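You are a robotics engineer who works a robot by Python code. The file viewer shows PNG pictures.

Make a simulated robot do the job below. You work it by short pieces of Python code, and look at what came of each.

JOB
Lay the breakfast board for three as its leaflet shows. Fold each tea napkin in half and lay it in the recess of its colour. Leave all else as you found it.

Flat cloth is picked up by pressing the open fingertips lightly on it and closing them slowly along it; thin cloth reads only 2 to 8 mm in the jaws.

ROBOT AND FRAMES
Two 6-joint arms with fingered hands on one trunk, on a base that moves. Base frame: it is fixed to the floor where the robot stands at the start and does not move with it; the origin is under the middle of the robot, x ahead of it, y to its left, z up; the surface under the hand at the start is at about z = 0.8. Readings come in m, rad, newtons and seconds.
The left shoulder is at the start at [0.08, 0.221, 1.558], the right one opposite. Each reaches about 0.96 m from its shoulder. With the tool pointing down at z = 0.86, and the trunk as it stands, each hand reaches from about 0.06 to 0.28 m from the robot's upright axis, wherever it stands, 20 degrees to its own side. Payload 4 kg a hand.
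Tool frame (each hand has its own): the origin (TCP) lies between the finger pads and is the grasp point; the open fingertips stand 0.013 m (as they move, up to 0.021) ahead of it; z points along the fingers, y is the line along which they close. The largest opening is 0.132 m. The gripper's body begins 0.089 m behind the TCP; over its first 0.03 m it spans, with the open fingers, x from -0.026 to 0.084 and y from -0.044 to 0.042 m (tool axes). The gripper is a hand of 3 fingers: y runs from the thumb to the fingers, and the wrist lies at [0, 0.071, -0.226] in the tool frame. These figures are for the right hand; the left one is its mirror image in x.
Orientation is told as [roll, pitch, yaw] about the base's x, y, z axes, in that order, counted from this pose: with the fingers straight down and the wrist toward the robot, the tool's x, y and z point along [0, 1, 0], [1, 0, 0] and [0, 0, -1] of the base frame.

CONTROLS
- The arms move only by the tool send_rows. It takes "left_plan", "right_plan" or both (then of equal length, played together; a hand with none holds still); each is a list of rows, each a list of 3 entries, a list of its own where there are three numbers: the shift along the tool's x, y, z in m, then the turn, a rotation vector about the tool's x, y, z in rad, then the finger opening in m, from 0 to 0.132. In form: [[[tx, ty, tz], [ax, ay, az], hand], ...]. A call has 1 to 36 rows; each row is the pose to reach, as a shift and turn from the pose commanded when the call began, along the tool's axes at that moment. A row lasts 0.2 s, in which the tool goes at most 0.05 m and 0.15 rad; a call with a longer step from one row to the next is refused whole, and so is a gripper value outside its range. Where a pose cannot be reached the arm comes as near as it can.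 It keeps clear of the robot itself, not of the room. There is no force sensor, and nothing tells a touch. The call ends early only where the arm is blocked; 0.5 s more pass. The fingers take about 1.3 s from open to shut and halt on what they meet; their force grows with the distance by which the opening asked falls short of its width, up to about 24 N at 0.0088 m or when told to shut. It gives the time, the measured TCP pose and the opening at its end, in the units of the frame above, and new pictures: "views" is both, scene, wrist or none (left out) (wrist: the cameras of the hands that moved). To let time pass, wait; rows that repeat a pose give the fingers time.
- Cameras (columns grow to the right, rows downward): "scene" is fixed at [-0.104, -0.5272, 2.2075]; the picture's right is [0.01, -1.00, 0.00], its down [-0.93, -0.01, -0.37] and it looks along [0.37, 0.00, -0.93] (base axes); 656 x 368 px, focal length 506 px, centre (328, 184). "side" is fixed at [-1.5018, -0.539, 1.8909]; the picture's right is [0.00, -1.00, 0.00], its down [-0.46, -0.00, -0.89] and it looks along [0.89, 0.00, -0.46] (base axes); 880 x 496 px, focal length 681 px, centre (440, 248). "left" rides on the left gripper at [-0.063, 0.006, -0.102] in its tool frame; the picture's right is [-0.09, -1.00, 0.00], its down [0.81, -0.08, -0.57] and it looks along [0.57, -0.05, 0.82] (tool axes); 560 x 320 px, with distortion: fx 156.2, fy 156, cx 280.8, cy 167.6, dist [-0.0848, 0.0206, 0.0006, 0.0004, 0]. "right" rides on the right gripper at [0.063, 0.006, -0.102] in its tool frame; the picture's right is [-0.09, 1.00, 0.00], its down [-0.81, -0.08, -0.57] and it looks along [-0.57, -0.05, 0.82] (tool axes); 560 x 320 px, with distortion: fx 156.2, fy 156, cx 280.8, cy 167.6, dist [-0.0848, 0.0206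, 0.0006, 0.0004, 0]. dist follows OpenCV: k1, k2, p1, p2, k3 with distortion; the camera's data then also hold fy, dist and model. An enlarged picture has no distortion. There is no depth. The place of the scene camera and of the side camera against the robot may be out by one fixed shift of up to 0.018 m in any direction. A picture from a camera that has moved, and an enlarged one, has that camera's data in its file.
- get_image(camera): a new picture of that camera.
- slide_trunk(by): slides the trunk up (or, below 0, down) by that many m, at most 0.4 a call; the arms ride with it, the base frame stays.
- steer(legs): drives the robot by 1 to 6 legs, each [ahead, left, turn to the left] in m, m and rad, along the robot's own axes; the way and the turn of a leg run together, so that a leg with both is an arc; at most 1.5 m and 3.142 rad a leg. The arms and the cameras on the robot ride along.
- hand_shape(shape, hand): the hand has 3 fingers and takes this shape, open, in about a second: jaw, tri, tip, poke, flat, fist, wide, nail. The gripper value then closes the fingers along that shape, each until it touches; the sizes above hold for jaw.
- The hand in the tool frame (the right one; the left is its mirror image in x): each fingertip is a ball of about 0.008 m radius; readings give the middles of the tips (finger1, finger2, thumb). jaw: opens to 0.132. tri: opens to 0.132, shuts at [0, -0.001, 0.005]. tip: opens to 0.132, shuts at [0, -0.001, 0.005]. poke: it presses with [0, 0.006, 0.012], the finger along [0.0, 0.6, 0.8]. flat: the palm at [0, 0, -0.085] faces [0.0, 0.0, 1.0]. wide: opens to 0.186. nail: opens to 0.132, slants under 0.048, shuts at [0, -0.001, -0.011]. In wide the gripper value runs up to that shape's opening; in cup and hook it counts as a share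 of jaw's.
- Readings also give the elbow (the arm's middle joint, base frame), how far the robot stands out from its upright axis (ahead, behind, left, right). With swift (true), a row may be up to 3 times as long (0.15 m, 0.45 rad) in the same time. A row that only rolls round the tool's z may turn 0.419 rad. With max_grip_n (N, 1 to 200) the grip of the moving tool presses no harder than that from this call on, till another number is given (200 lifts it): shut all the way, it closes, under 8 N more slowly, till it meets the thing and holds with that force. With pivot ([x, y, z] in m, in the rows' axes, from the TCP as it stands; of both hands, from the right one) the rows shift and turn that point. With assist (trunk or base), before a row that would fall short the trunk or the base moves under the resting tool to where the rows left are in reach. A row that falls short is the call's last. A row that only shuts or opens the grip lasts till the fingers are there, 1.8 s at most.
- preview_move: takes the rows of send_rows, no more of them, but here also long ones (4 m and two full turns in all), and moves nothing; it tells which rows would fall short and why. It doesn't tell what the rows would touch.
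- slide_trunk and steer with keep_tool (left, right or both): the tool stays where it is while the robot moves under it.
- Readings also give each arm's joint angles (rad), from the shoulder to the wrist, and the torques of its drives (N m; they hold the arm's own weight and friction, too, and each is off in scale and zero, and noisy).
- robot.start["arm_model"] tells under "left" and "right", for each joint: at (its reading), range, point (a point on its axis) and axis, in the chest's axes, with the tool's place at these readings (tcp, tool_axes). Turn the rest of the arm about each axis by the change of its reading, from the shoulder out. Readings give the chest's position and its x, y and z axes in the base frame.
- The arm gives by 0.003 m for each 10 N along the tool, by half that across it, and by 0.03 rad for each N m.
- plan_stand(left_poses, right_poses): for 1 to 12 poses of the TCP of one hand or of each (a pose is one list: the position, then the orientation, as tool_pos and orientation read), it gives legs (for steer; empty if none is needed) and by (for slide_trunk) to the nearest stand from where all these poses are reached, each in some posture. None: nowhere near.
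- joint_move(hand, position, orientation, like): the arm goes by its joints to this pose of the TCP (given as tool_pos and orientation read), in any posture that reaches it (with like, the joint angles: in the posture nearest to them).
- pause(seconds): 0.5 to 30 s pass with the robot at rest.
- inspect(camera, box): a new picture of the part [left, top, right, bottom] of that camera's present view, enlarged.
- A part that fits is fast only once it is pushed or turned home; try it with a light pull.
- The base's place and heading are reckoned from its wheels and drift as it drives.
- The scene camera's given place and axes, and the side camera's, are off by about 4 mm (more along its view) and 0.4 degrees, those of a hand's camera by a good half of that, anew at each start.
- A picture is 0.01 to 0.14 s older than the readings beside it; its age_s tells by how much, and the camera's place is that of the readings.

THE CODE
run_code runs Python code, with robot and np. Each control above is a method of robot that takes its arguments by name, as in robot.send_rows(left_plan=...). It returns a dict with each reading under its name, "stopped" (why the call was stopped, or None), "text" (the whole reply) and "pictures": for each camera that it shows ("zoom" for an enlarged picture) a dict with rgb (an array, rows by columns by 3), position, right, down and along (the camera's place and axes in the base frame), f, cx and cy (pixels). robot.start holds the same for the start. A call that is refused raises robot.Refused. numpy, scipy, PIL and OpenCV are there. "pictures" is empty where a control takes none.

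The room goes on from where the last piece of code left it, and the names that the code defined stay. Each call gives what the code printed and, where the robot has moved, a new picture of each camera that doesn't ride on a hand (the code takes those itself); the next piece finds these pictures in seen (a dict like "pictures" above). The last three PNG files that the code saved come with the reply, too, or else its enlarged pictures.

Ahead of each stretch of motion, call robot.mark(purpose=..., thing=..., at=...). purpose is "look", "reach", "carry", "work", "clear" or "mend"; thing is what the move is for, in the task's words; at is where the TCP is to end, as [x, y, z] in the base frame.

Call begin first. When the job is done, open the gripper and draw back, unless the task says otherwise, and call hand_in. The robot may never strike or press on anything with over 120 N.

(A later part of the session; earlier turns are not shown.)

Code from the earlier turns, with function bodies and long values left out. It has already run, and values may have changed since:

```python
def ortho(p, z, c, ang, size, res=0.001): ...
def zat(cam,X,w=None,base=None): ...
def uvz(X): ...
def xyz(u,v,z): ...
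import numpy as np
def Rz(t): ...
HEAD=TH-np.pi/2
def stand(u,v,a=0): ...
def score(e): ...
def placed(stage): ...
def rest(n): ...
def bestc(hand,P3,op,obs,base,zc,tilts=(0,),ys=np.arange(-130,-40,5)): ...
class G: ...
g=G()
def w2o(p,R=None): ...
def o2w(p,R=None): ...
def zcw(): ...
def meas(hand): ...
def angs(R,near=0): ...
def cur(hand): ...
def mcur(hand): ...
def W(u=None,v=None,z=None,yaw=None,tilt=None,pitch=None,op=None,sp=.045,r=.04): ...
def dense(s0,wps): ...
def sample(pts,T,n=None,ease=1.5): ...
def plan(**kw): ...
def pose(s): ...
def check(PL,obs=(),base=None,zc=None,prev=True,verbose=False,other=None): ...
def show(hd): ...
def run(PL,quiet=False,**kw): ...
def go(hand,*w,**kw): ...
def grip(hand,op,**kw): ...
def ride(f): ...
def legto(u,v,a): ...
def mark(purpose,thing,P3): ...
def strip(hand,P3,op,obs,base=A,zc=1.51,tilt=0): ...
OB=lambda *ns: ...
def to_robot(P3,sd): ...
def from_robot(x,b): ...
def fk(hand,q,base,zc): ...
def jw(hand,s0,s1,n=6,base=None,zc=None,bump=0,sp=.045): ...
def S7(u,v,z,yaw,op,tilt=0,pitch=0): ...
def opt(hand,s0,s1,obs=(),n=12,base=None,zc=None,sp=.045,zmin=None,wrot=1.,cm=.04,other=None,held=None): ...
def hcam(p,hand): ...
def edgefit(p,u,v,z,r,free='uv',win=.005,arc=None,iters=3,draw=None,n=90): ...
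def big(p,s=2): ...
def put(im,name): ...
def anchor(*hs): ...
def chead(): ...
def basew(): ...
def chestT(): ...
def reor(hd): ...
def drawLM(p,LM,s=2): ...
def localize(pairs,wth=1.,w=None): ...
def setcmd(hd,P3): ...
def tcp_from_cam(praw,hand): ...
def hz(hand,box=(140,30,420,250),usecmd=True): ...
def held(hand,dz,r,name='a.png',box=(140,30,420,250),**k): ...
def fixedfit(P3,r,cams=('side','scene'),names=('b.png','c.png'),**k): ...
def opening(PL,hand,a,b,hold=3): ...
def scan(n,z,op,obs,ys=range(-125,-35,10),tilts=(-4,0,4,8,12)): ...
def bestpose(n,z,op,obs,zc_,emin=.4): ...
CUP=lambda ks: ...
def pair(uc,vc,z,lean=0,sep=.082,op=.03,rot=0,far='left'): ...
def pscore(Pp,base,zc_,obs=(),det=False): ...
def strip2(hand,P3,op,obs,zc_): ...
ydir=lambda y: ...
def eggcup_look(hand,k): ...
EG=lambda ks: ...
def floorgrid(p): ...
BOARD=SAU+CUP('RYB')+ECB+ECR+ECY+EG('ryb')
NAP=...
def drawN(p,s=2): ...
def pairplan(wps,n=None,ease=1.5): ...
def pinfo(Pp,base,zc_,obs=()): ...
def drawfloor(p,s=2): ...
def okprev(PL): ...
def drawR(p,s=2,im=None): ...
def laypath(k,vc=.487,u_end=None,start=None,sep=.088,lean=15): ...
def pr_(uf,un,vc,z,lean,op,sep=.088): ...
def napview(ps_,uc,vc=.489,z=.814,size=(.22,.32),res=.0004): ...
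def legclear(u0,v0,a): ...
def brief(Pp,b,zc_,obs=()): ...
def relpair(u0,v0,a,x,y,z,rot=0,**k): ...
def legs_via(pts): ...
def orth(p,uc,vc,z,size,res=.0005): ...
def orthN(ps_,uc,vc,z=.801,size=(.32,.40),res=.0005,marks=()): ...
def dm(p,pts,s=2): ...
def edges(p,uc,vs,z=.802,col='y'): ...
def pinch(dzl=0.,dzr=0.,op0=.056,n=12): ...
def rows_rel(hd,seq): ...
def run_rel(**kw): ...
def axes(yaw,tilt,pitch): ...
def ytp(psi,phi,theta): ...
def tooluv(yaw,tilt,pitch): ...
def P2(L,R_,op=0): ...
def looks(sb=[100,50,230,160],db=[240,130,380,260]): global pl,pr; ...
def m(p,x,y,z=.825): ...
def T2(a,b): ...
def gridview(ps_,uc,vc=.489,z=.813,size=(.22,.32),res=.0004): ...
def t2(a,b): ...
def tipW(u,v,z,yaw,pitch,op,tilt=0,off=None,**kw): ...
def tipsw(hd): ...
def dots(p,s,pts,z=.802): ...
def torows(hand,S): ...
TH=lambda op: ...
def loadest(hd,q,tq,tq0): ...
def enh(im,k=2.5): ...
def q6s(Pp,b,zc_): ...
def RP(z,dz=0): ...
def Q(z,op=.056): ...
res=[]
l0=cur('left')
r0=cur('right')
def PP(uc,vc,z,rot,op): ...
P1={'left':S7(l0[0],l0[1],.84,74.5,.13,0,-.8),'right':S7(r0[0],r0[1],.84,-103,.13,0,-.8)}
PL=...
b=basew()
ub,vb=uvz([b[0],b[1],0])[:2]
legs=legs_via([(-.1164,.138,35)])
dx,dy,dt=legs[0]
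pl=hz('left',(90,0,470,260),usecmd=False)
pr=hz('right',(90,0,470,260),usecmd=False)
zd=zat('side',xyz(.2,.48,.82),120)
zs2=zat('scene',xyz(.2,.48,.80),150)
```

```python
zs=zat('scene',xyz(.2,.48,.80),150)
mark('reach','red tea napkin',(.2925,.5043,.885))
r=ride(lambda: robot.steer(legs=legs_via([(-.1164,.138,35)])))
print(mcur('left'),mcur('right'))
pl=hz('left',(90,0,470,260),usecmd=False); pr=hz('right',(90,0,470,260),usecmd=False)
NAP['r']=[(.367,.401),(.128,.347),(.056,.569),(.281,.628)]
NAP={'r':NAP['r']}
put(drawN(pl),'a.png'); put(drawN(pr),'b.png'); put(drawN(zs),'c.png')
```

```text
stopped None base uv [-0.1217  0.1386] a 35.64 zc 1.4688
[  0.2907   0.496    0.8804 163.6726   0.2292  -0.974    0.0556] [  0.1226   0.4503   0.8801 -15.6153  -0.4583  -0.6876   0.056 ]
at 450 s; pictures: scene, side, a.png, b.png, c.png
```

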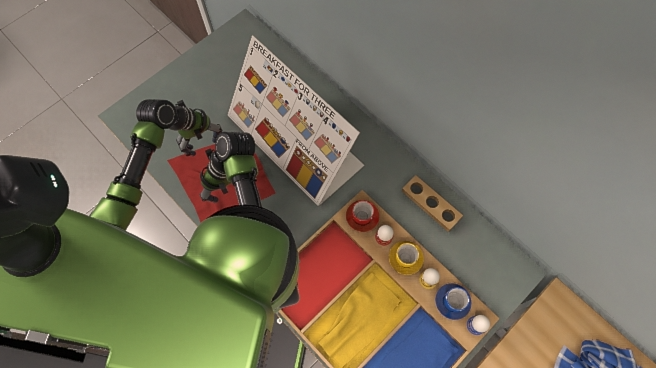

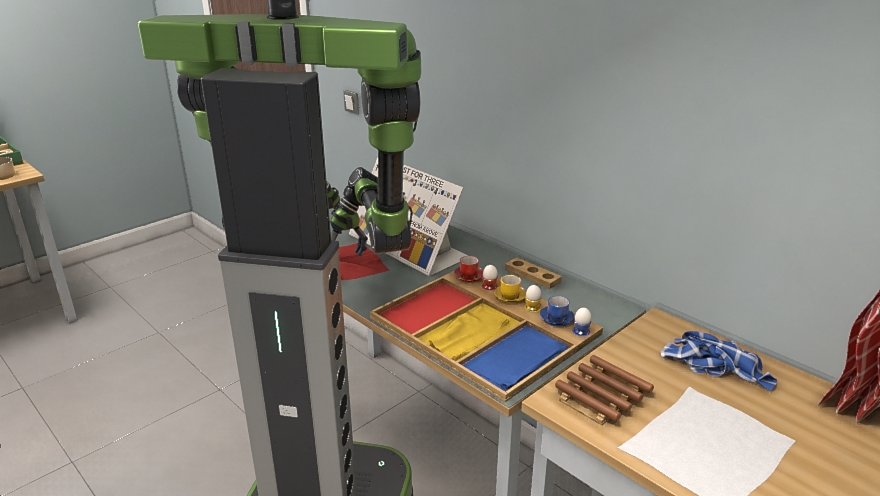

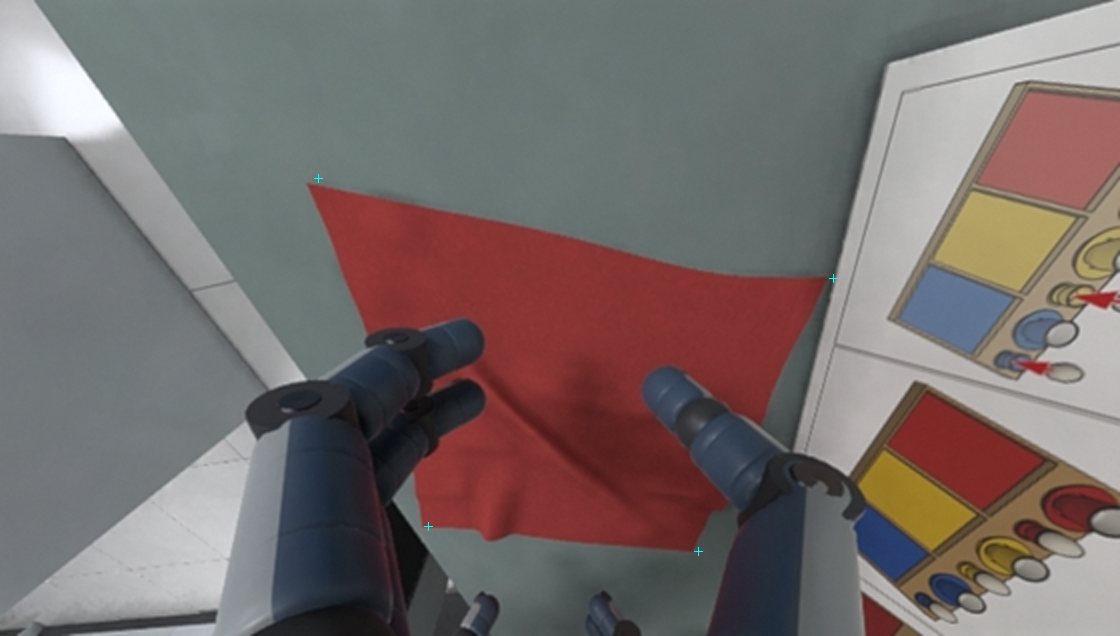

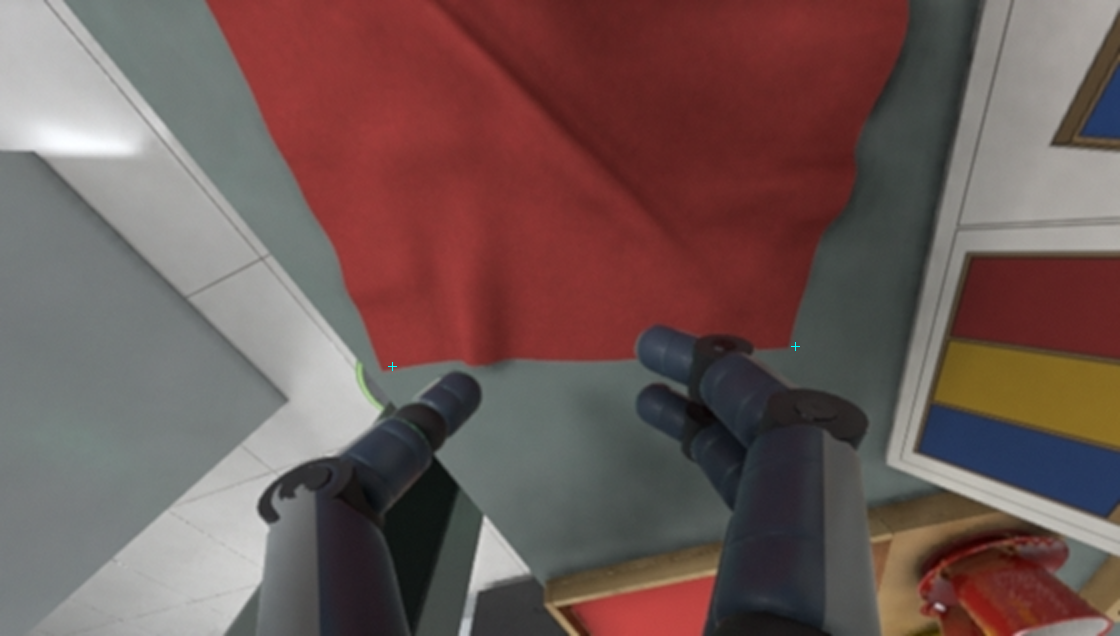

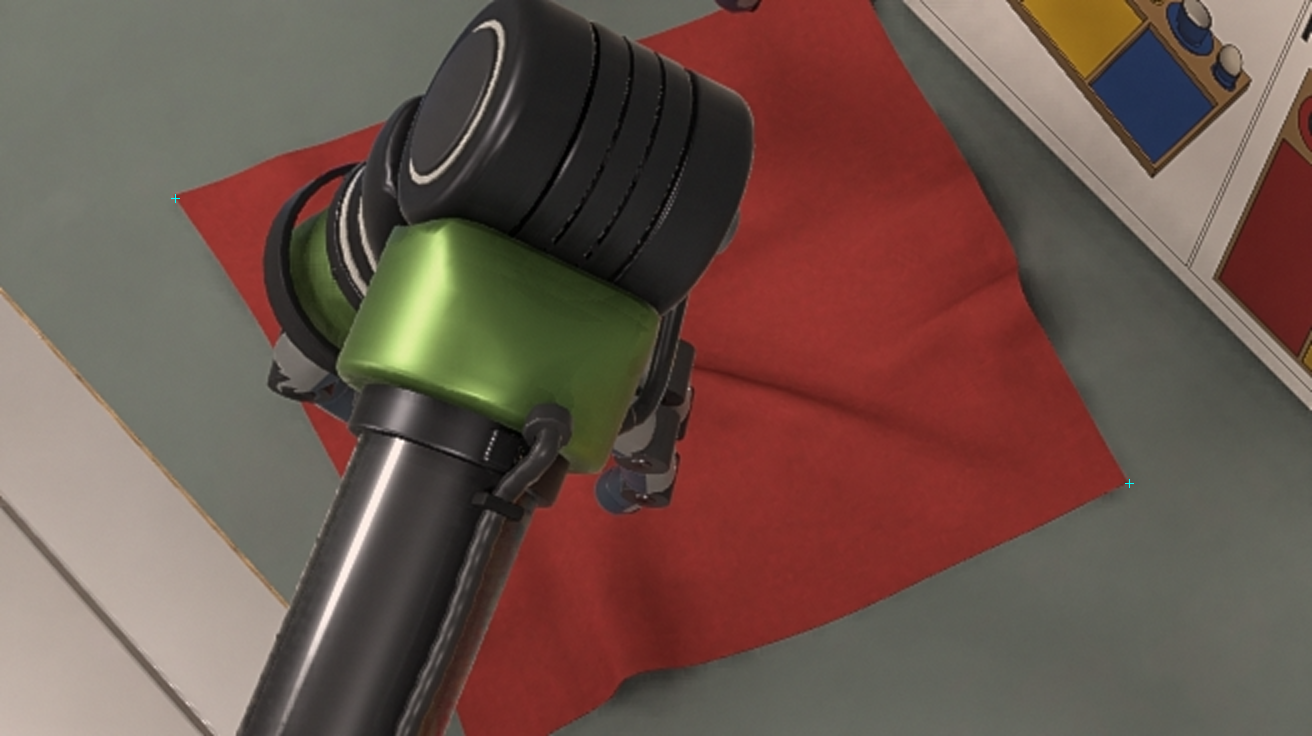

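```python
prs=[((.367,.401),m(pl,307,184,.801)),((.281,.628),m(pl,826,279,.801)),((.128,.347),m(pl,423,527,.801)),((.056,.569),m(pl,695,552,.801)),((.128,.347),m(pr,383,370,.801)),((.056,.569),m(pr,791,348,.801))]
for a,b in prs: print(a,(np.array(b[:2])-a).round(4))
localize(prs)
pl=hz('left',(90,0,470,260),usecmd=False); pr=hz('right',(90,0,470,260),usecmd=False)
print(mcur('left'),mcur('right'))
# rotated ortho: picture up = along the new midline toward the left hand
ang=np.radians(74)
def ro(p,size=(.30,.30),res=.0004):
    o=ortho(p,.802,xyz(.21,.484,0)[:2],HEAD+ang,size,res); o=o[0] if isinstance(o,tuple) else o; o=o['rgb'] if isinstance(o,dict) else o
    return np.asarray(o)
e1=np.array([np.sin(ang),np.cos(ang)]); e2=np.array([np.cos(ang),-np.sin(ang)])   # up, picture-left
for nm,p,ss in [('L',pl,[.11,.10,.085,.07,-.06,-.085,-.10]),('R',pr,[-.02,-.04,-.06,-.075,-.085,-.10])]:
    o=ro(p).astype(float); M_=(o[...,0]-o[...,2]>35)&(o[...,0]-o[...,1]>35); H=o.shape[0]
    for s in ss:
        row=np.where(M_[int(round(H/2-s/.0004))])[0]
        if len(row): a,b=-(row[0]-H/2)*.0004,-(row[-1]+1-H/2)*.0004; print(nm,'s %.3f near %.4f far %.4f mid %.4f w %.4f'%(s,a,b,(a+b)/2,a-b))
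    col=np.where(M_[:,H//2])[0]; print(nm,'ends',(H/2-col[0])*.0004,(H/2-col[-1])*.0004)
put(np.hstack([enh(ro(pl)),enh(ro(pr))]),'a.png')
```

```text
(0.367, 0.401) [-0.0008 -0.0064]
(0.281, 0.628) [ 0.0002 -0.0035]
(0.128, 0.347) [ 0.0004 -0.0044]
(0.056, 0.569) [-0.0001 -0.0025]
(0.128, 0.347) [ 0.0003 -0.0064]
(0.056, 0.569) [-0.0001 -0.0023]
shift [-0.     -0.0043] deg 0.23 res mm [ 1.3 -0.7 -0.6  1.1 -0.4 -0.9 -0.6  1.2  1.  -2.2 -0.7  1.4] base [-0.1203  0.1417] 35.41
[  0.2906   0.5008   0.8804 163.4442   0.2292  -0.974    0.0556] [  0.1227   0.4544   0.8801 -15.8437  -0.4583  -0.6876   0.056 ]
L s 0.110 near 0.1206 far -0.0334 mid 0.0436 w 0.1540
L s 0.100 near 0.1194 far -0.1210 mid -0.0008 w 0.2404
L s 0.085 near 0.1182 far -0.1214 mid -0.0016 w 0.2396
L s 0.070 near 0.1154 far -0.1206 mid -0.0026 w 0.2360
L s -0.060 near 0.1074 far -0.1302 mid -0.0114 w 0.2376
L s -0.085 near 0.1078 far -0.1218 mid -0.0070 w 0.2296
L s -0.100 near 0.1090 far -0.1214 mid -0.0062 w 0.2304
L ends 0.115 -0.1194
R s -0.020 near 0.1126 far -0.1274 mid -0.0074 w 0.2400
R s -0.040 near 0.1102 far -0.1286 mid -0.0092 w 0.2388
R s -0.060 near 0.1098 far -0.1250 mid -0.0076 w 0.2348
R s -0.075 near 0.1110 far -0.1218 mid -0.0054 w 0.2328
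R s -0.085 near 0.1102 far -0.1226 mid -0.0062 w 0.2328
R s -0.100 near 0.1110 far -0.1222 mid -0.0056 w 0.2332
R ends 0.020200000000000003 -0.1206
at 450 s; pictures: a.png
```

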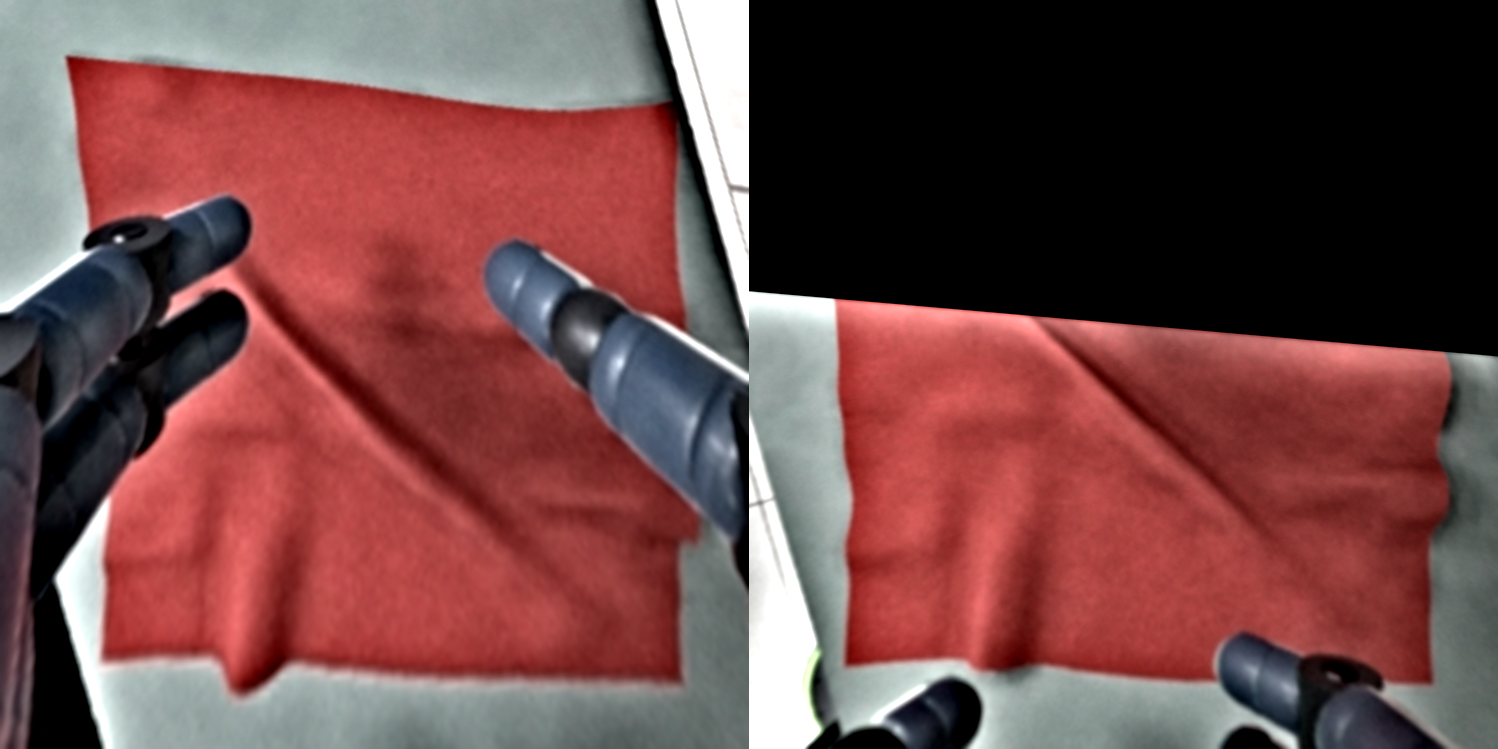

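```python
anchor()
L0=np.array(g.st['left_joint torques']); R0_=np.array(g.st['right_joint torques']); print(L0,R0_)
def RP(z,dz=0): return {'left':S7(.2877,.5104,z+dz,164,.056,0,-1.0),'right':S7(.127,.4613,z,-16,.056,0,-1.0)}
PL=pairplan([(RP(.842),dict(sp=.02,r=.01)),(RP(.821),dict(sp=.01,r=.003)),(RP(.8098,.0002),dict(sp=.004))])
assert okprev(PL)
mark('reach','red tea napkin',(.2877,.5104,.814))
r=run(PL)
print(g.st['left_joint torques'],g.st['right_joint torques'])
print(tipsw('left').round(4),tipsw('right').round(4))
loadest('left',g.st['left_joint angles'],g.st['left_joint torques'],L0); loadest('right',g.st['right_joint angles'],g.st['right_joint torques'],R0_)
pl=hz('left',(110,40,460,260),usecmd=False); pr=hz('right',(110,40,460,260),usecmd=False)
put(np.vstack([big(pl),big(pr)]),'a.png')
```

```text
[ 0.07 12.46 -0.6   7.1   0.22  0.24 -0.04] [-0.3  14.94  0.73  6.59  0.61 -0.06  0.13]
left 9 rows {'wall': (413, 5), 'leaf': (77, 9), 'table': (71, 9), 'col': (88, 1), 'obj': (413, 9)} jm [1.75 1.24 0.95 2.33 0.78 0.72] |q6|min 1.05 dq 0.06
right 9 rows {'wall': (395, 4), 'leaf': (123, 9), 'table': (66, 9), 'col': (59, 1), 'obj': (260, 9)} jm [1.4  1.21 0.93 2.17 0.21 1.5 ] |q6|min 1.66 dq 0.06
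arm-arm 21 mm row 6
preview: every row is in reach
left meas [  0.2874   0.5113   0.8141 163.9002   0.1719  -0.5157   0.0548] err [-0.0003  0.0009  0.0041 -0.0998  0.1719  0.4843] 
   tips [[-0.0125, 0.036, 0.0051], [0.0114, 0.0361, 0.005], [0.0, -0.0353, 0.0041]] q [-0.119, 0.119, 0.0, 1.388, 0.543, -1.049, 2.197] zc 1.4684
right meas [  0.1275   0.4595   0.8141 -15.3802  -0.0573  -0.3438   0.056 ] err [ 0.0005 -0.0018  0.0043  0.6198 -0.0573  0.6562] 
   tips [[0.0118, 0.0359, 0.0056], [-0.0116, 0.0358, 0.0051], [-0.0008, -0.0359, 0.0042]] q [-0.463, 0.096, 0.0, 1.414, 0.675, -1.667, 1.361] zc 1.4684
[0.0, 7.8, -0.58, 3.33, -0.08, 0.16, -0.14] [-0.15, 10.53, 0.34, 2.89, -0.34, 1.2, -0.26]
[[0.3094 0.4801 0.8093]
 [0.2865 0.4734 0.8095]
 [0.2776 0.5452 0.8097]] [[0.1293 0.4973 0.8087]
 [0.1068 0.491  0.8092]
 [0.1362 0.4247 0.8097]]
left F [  0.6   0.6 -11. ] Mx -0.34+-0.41 y centre mm 31
right F [ -4.3  -0.3 -15.7] Mx 0.05+-0.36 y centre mm -3
at 453 s; pictures: scene, side, a.png
```

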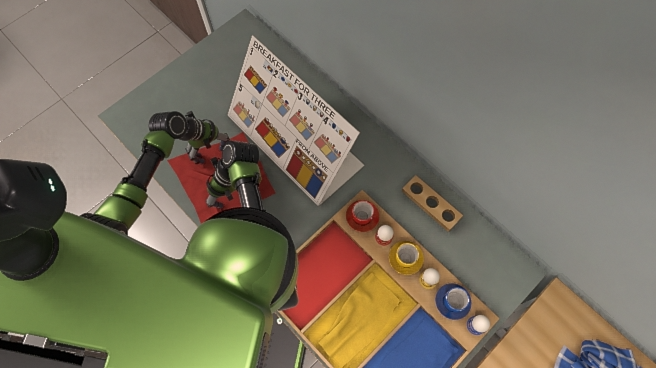

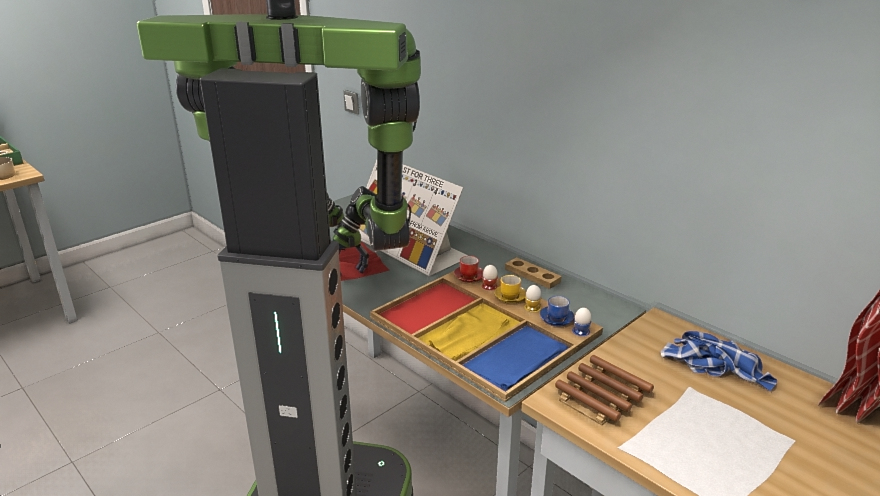

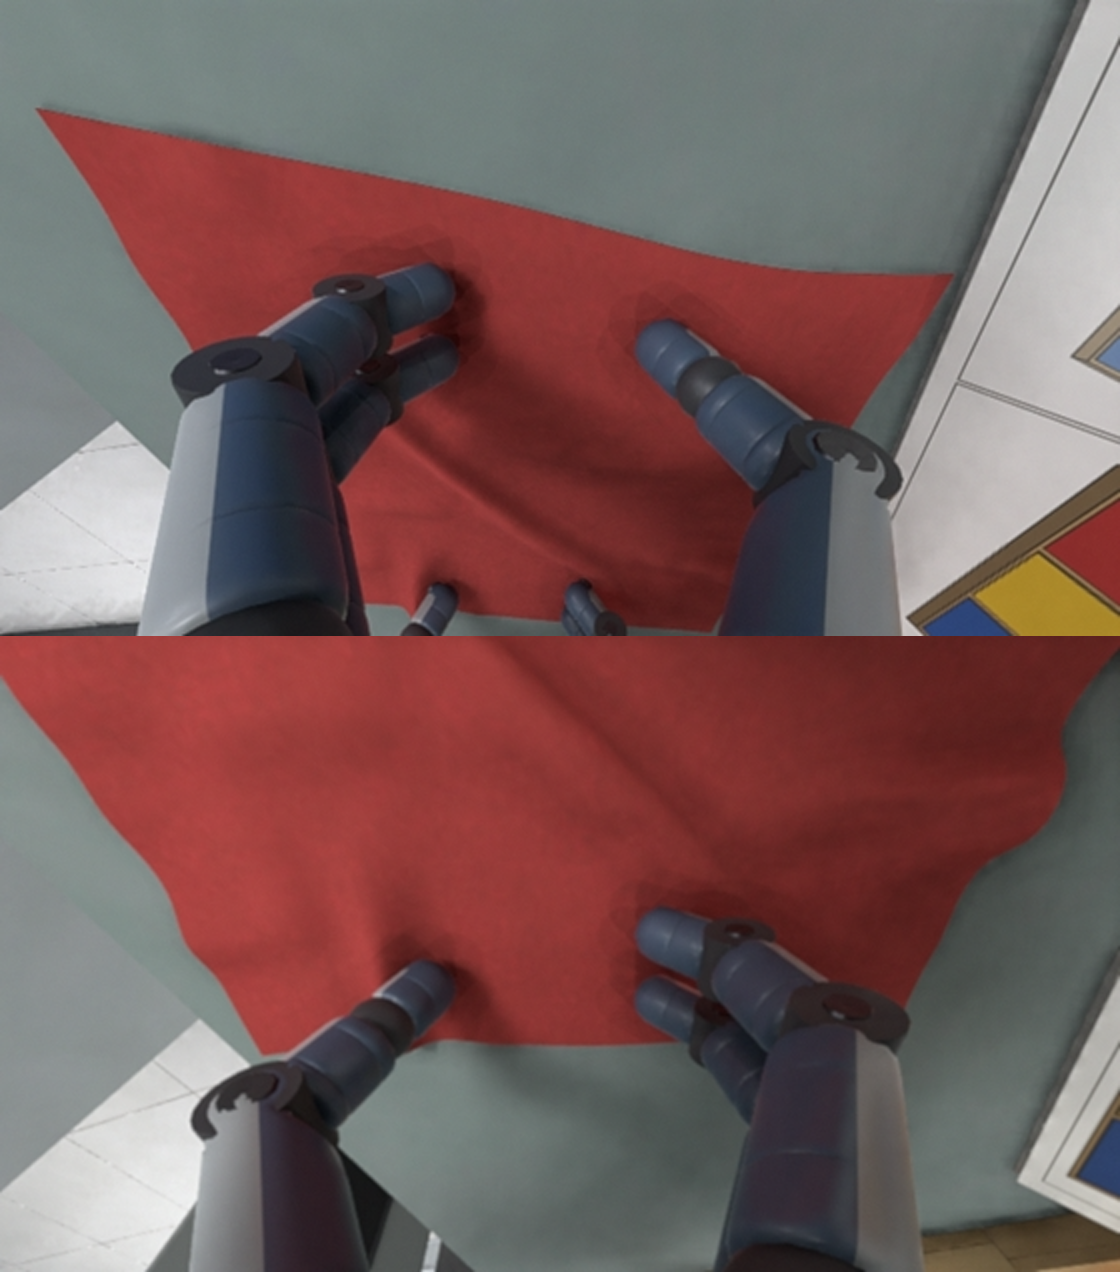

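```python
l0=cur('left').copy(); r0=cur('right').copy()
l0[5]=-1.8; r0[5]=-1.7
n=4
l1=l0+[0,0,0,0,0,-.4,-.018]; r1=r0+[0,0,0,0,0,-.4,-.018]
PL={'left':np.array([l0]+[l0+(l1-l0)*t for t in np.linspace(0,1,n+1)]),'right':np.array([r0]+[r0+(r1-r0)*t for t in np.linspace(0,1,n+1)])}
mark('work','red tea napkin: pinch its midline',(.2877,.5104,.814))
r=run(PL)
print(g.st['left_joint torques'],g.st['right_joint torques'])
print(tipsw('left').round(4),tipsw('right').round(4))
pl=hz('left',(110,40,460,260),usecmd=False); pr=hz('right',(110,40,460,260),usecmd=False)
put(np.vstack([big(pl),big(pr)]),'a.png')
a=hz('left',(215,95,365,200),usecmd=False); b_=hz('right',(210,110,360,215),usecmd=False)
put(np.vstack([enh(big(a)),enh(big(b_))]),'b.png')
zd=zat('side',xyz(.16,.48,.82),80); put(big(zd,1),'c.png')
```

```text
left meas [  0.2892   0.511    0.8131 163.8393  -0.0573  -2.0626   0.0223] err [ 0.0015  0.0006  0.0031 -0.1607 -0.0573  0.1374] 
   tips [[-0.0116, 0.0181, 0.0039], [0.0124, 0.0158, 0.0029], [0.0007, -0.013, 0.0003]] q [-0.129, 0.126, 0.0, 1.381, 0.513, -1.056, 2.217] zc 1.4688
right meas [  0.1271   0.4623   0.8117 -15.4983  -0.1145  -1.9481   0.0212] err [ 0.0001  0.001   0.0019  0.5017 -0.1145  0.1519] 
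   tips [[0.0125, 0.0158, 0.0027], [-0.0116, 0.0149, 0.0035], [0.0008, -0.0117, 0.0007]] q [-0.475, 0.091, 0.0, 1.422, 0.649, -1.655, 1.372] zc 1.4688
[-1.17, 10.5, -0.5, 5.07, 0.35, 0.19, -0.01] [-0.41, 10.71, 0.44, 3.81, 0.62, -0.18, 0.1]
[[0.3055 0.4968 0.8099]
 [0.2818 0.4923 0.8108]
 [0.285  0.5233 0.8123]] [[0.1349 0.4809 0.8095]
 [0.1119 0.4737 0.8087]
 [0.131  0.4513 0.8106]]
at 455 s; pictures: scene, side, a.png, b.png, c.png
```

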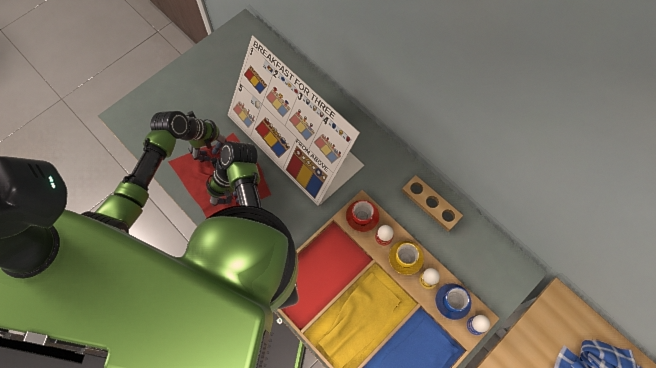

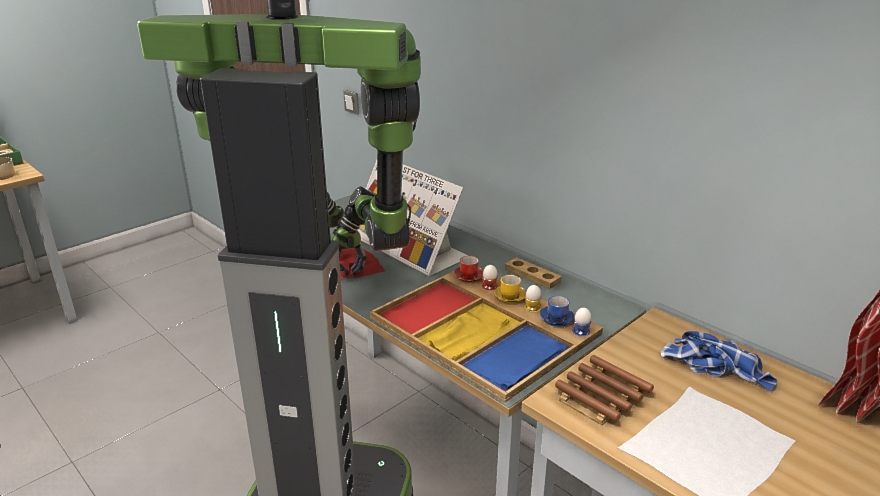

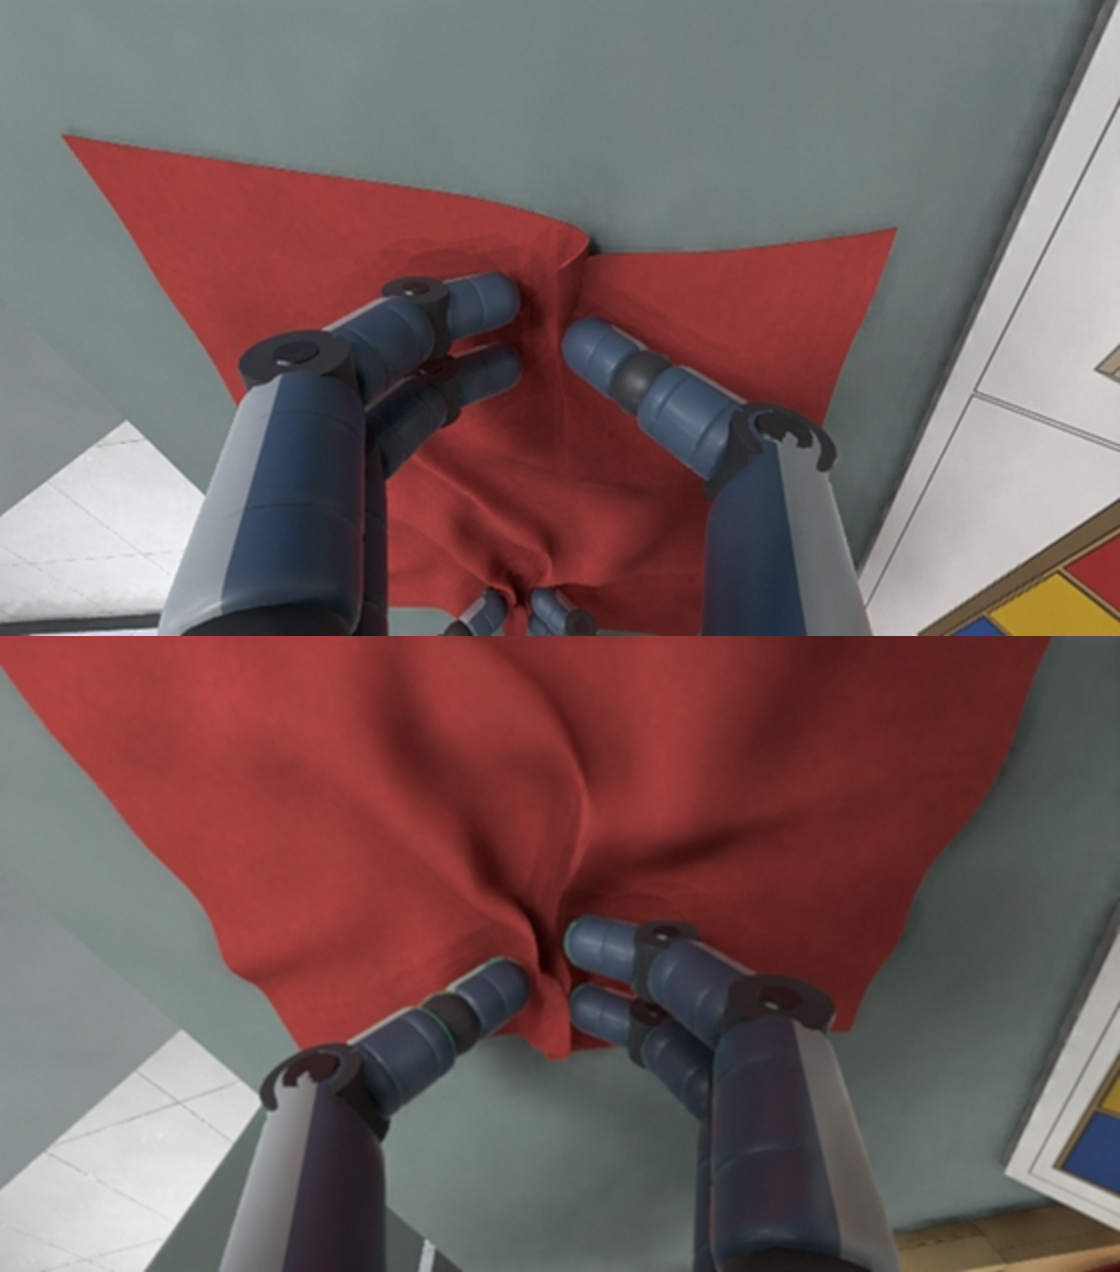

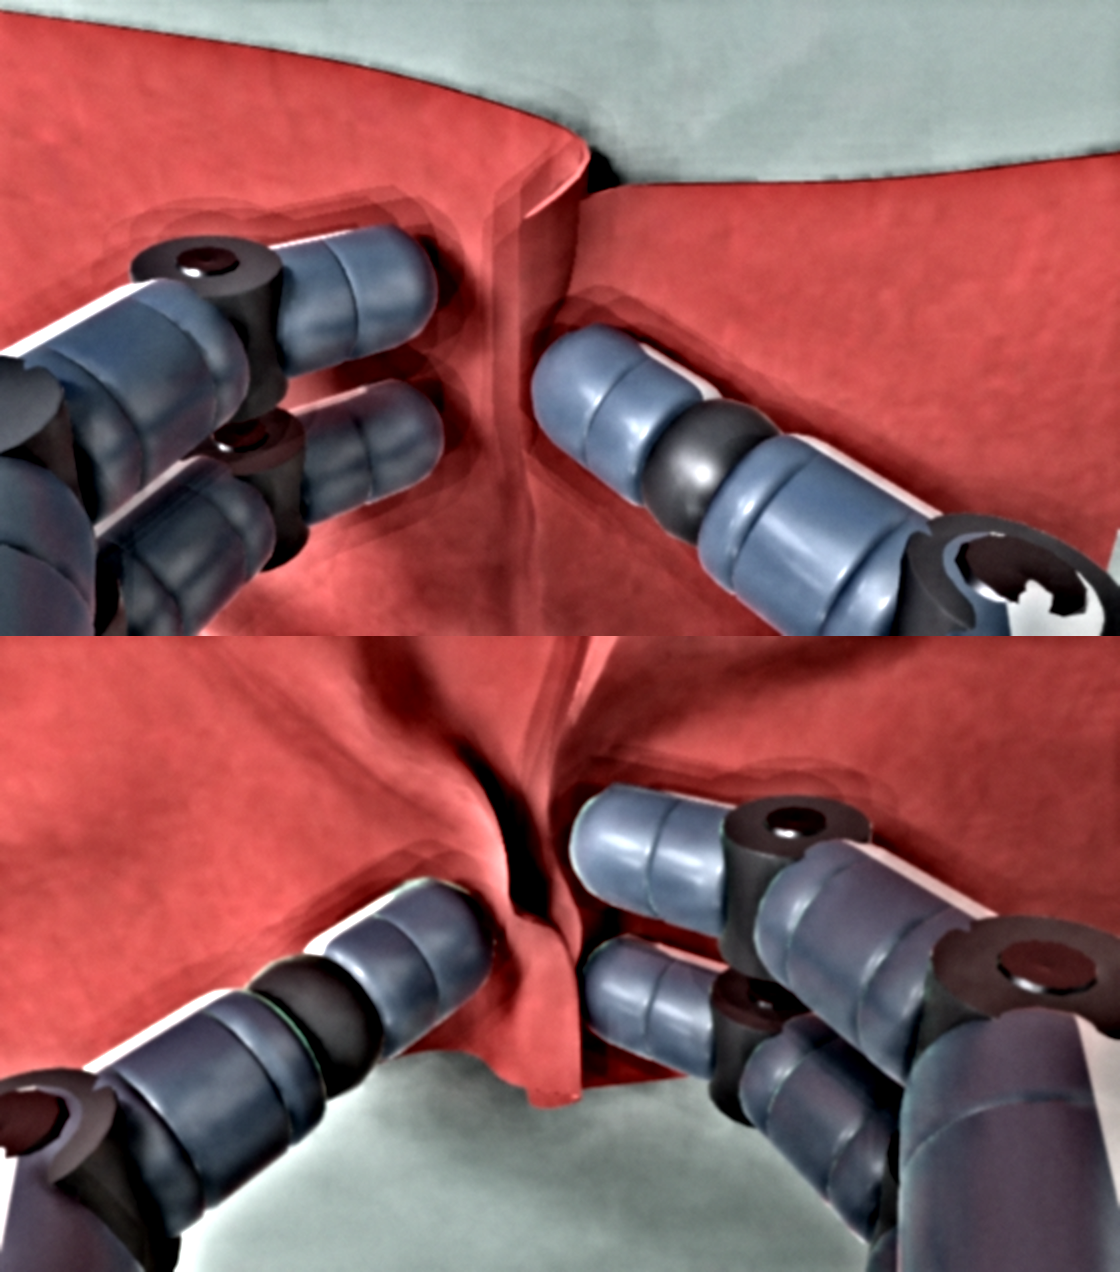

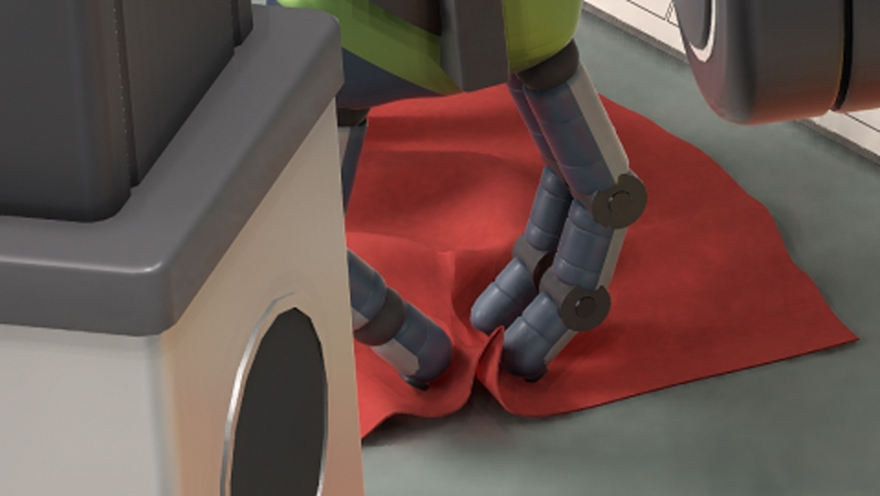

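```python
zs=zat('scene',xyz(.30,.51,.81),50); put(enh(big(zs,2),1.5),'a.png')
a=hz('left',(245,110,325,175),usecmd=False); put(enh(big(a),1.5),'b.png')
print([m(pl,*q,.801).round(4) for q in [(62,134),(897,228)]])
```

```text
[array([0.362 , 0.3969, 0.801 ]), array([0.3005, 0.6062, 0.801 ])]
at 455 s; pictures: a.png, b.png
```

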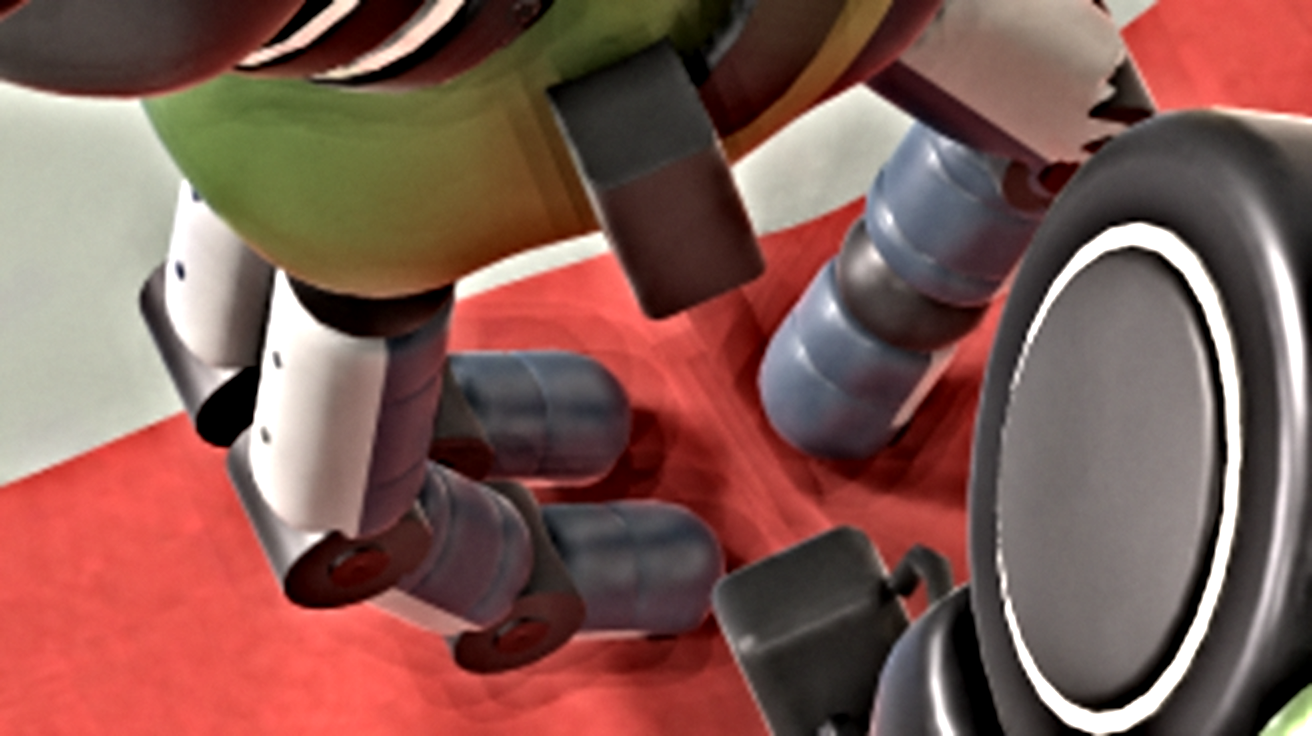

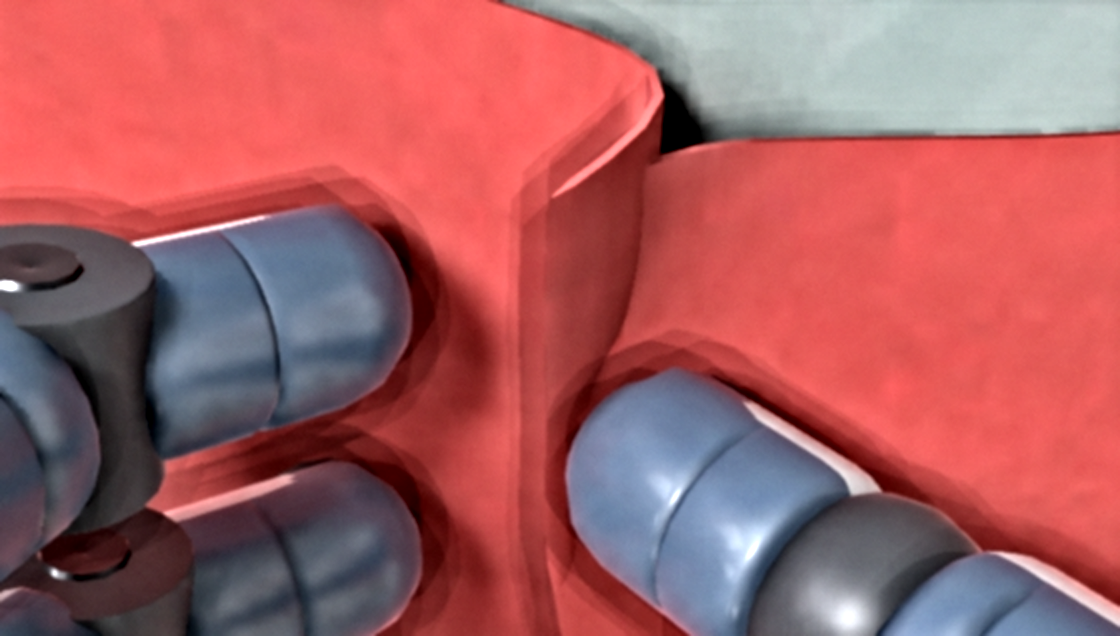

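```python
print([m(pr,*q,.801).round(4) for q in [(850,394),(300,415)]])
seq=[(0,0,-.0007,.016),(0,0,-.0012,.011),(0,0,-.0015,.006),(0,0,-.0015,0.),(0,0,-.0015,0.)]
r=run_rel(left=seq,right=seq)
print(g.st['left_fingertips'],g.st['right_fingertips'])
print(tipsw('left').round(4),tipsw('right').round(4))
pl=hz('left',(110,40,460,260),usecmd=False); pr=hz('right',(110,40,460,260),usecmd=False)
put(np.vstack([big(pl),big(pr)]),'a.png')
a=hz('left',(215,95,365,200),usecmd=False); b_=hz('right',(210,110,360,215),usecmd=False)
put(np.vstack([enh(big(a),1.5),enh(big(b_),1.5)]),'b.png')
zd=zat('side',xyz(.16,.48,.82),80); put(big(zd,1),'c.png')
```

```text
[array([0.0602, 0.5579, 0.801 ]), array([0.1278, 0.3654, 0.801 ])]
left [  0.288    0.5123   0.8116 163.78    -0.1145  -2.0054   0.0095] [-0.36, 9.77, -0.55, 4.15, 0.07, 0.23, -0.15]
right [  0.1275   0.4623   0.8113 -15.5003  -0.1718  -1.9481   0.0114] [-0.63, 9.71, 0.71, 3.15, 0.7, 0.11, 0.01]
[[-0.0119, 0.0081, 0.0025], [0.0119, 0.0059, 0.0017], [0.0, -0.0031, -0.0013]] [[0.0122, 0.007, 0.0017], [-0.0121, 0.0073, 0.0026], [0.0, -0.005, -0.0015]]
[[0.3017 0.5078 0.8094]
 [0.2782 0.5033 0.8101]
 [0.2871 0.5153 0.8128]] [[0.1374 0.4723 0.8098]
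 [0.1139 0.4662 0.809 ]
 [0.1289 0.4574 0.8126]]
at 457 s; pictures: scene, side, a.png, b.png, c.png
```

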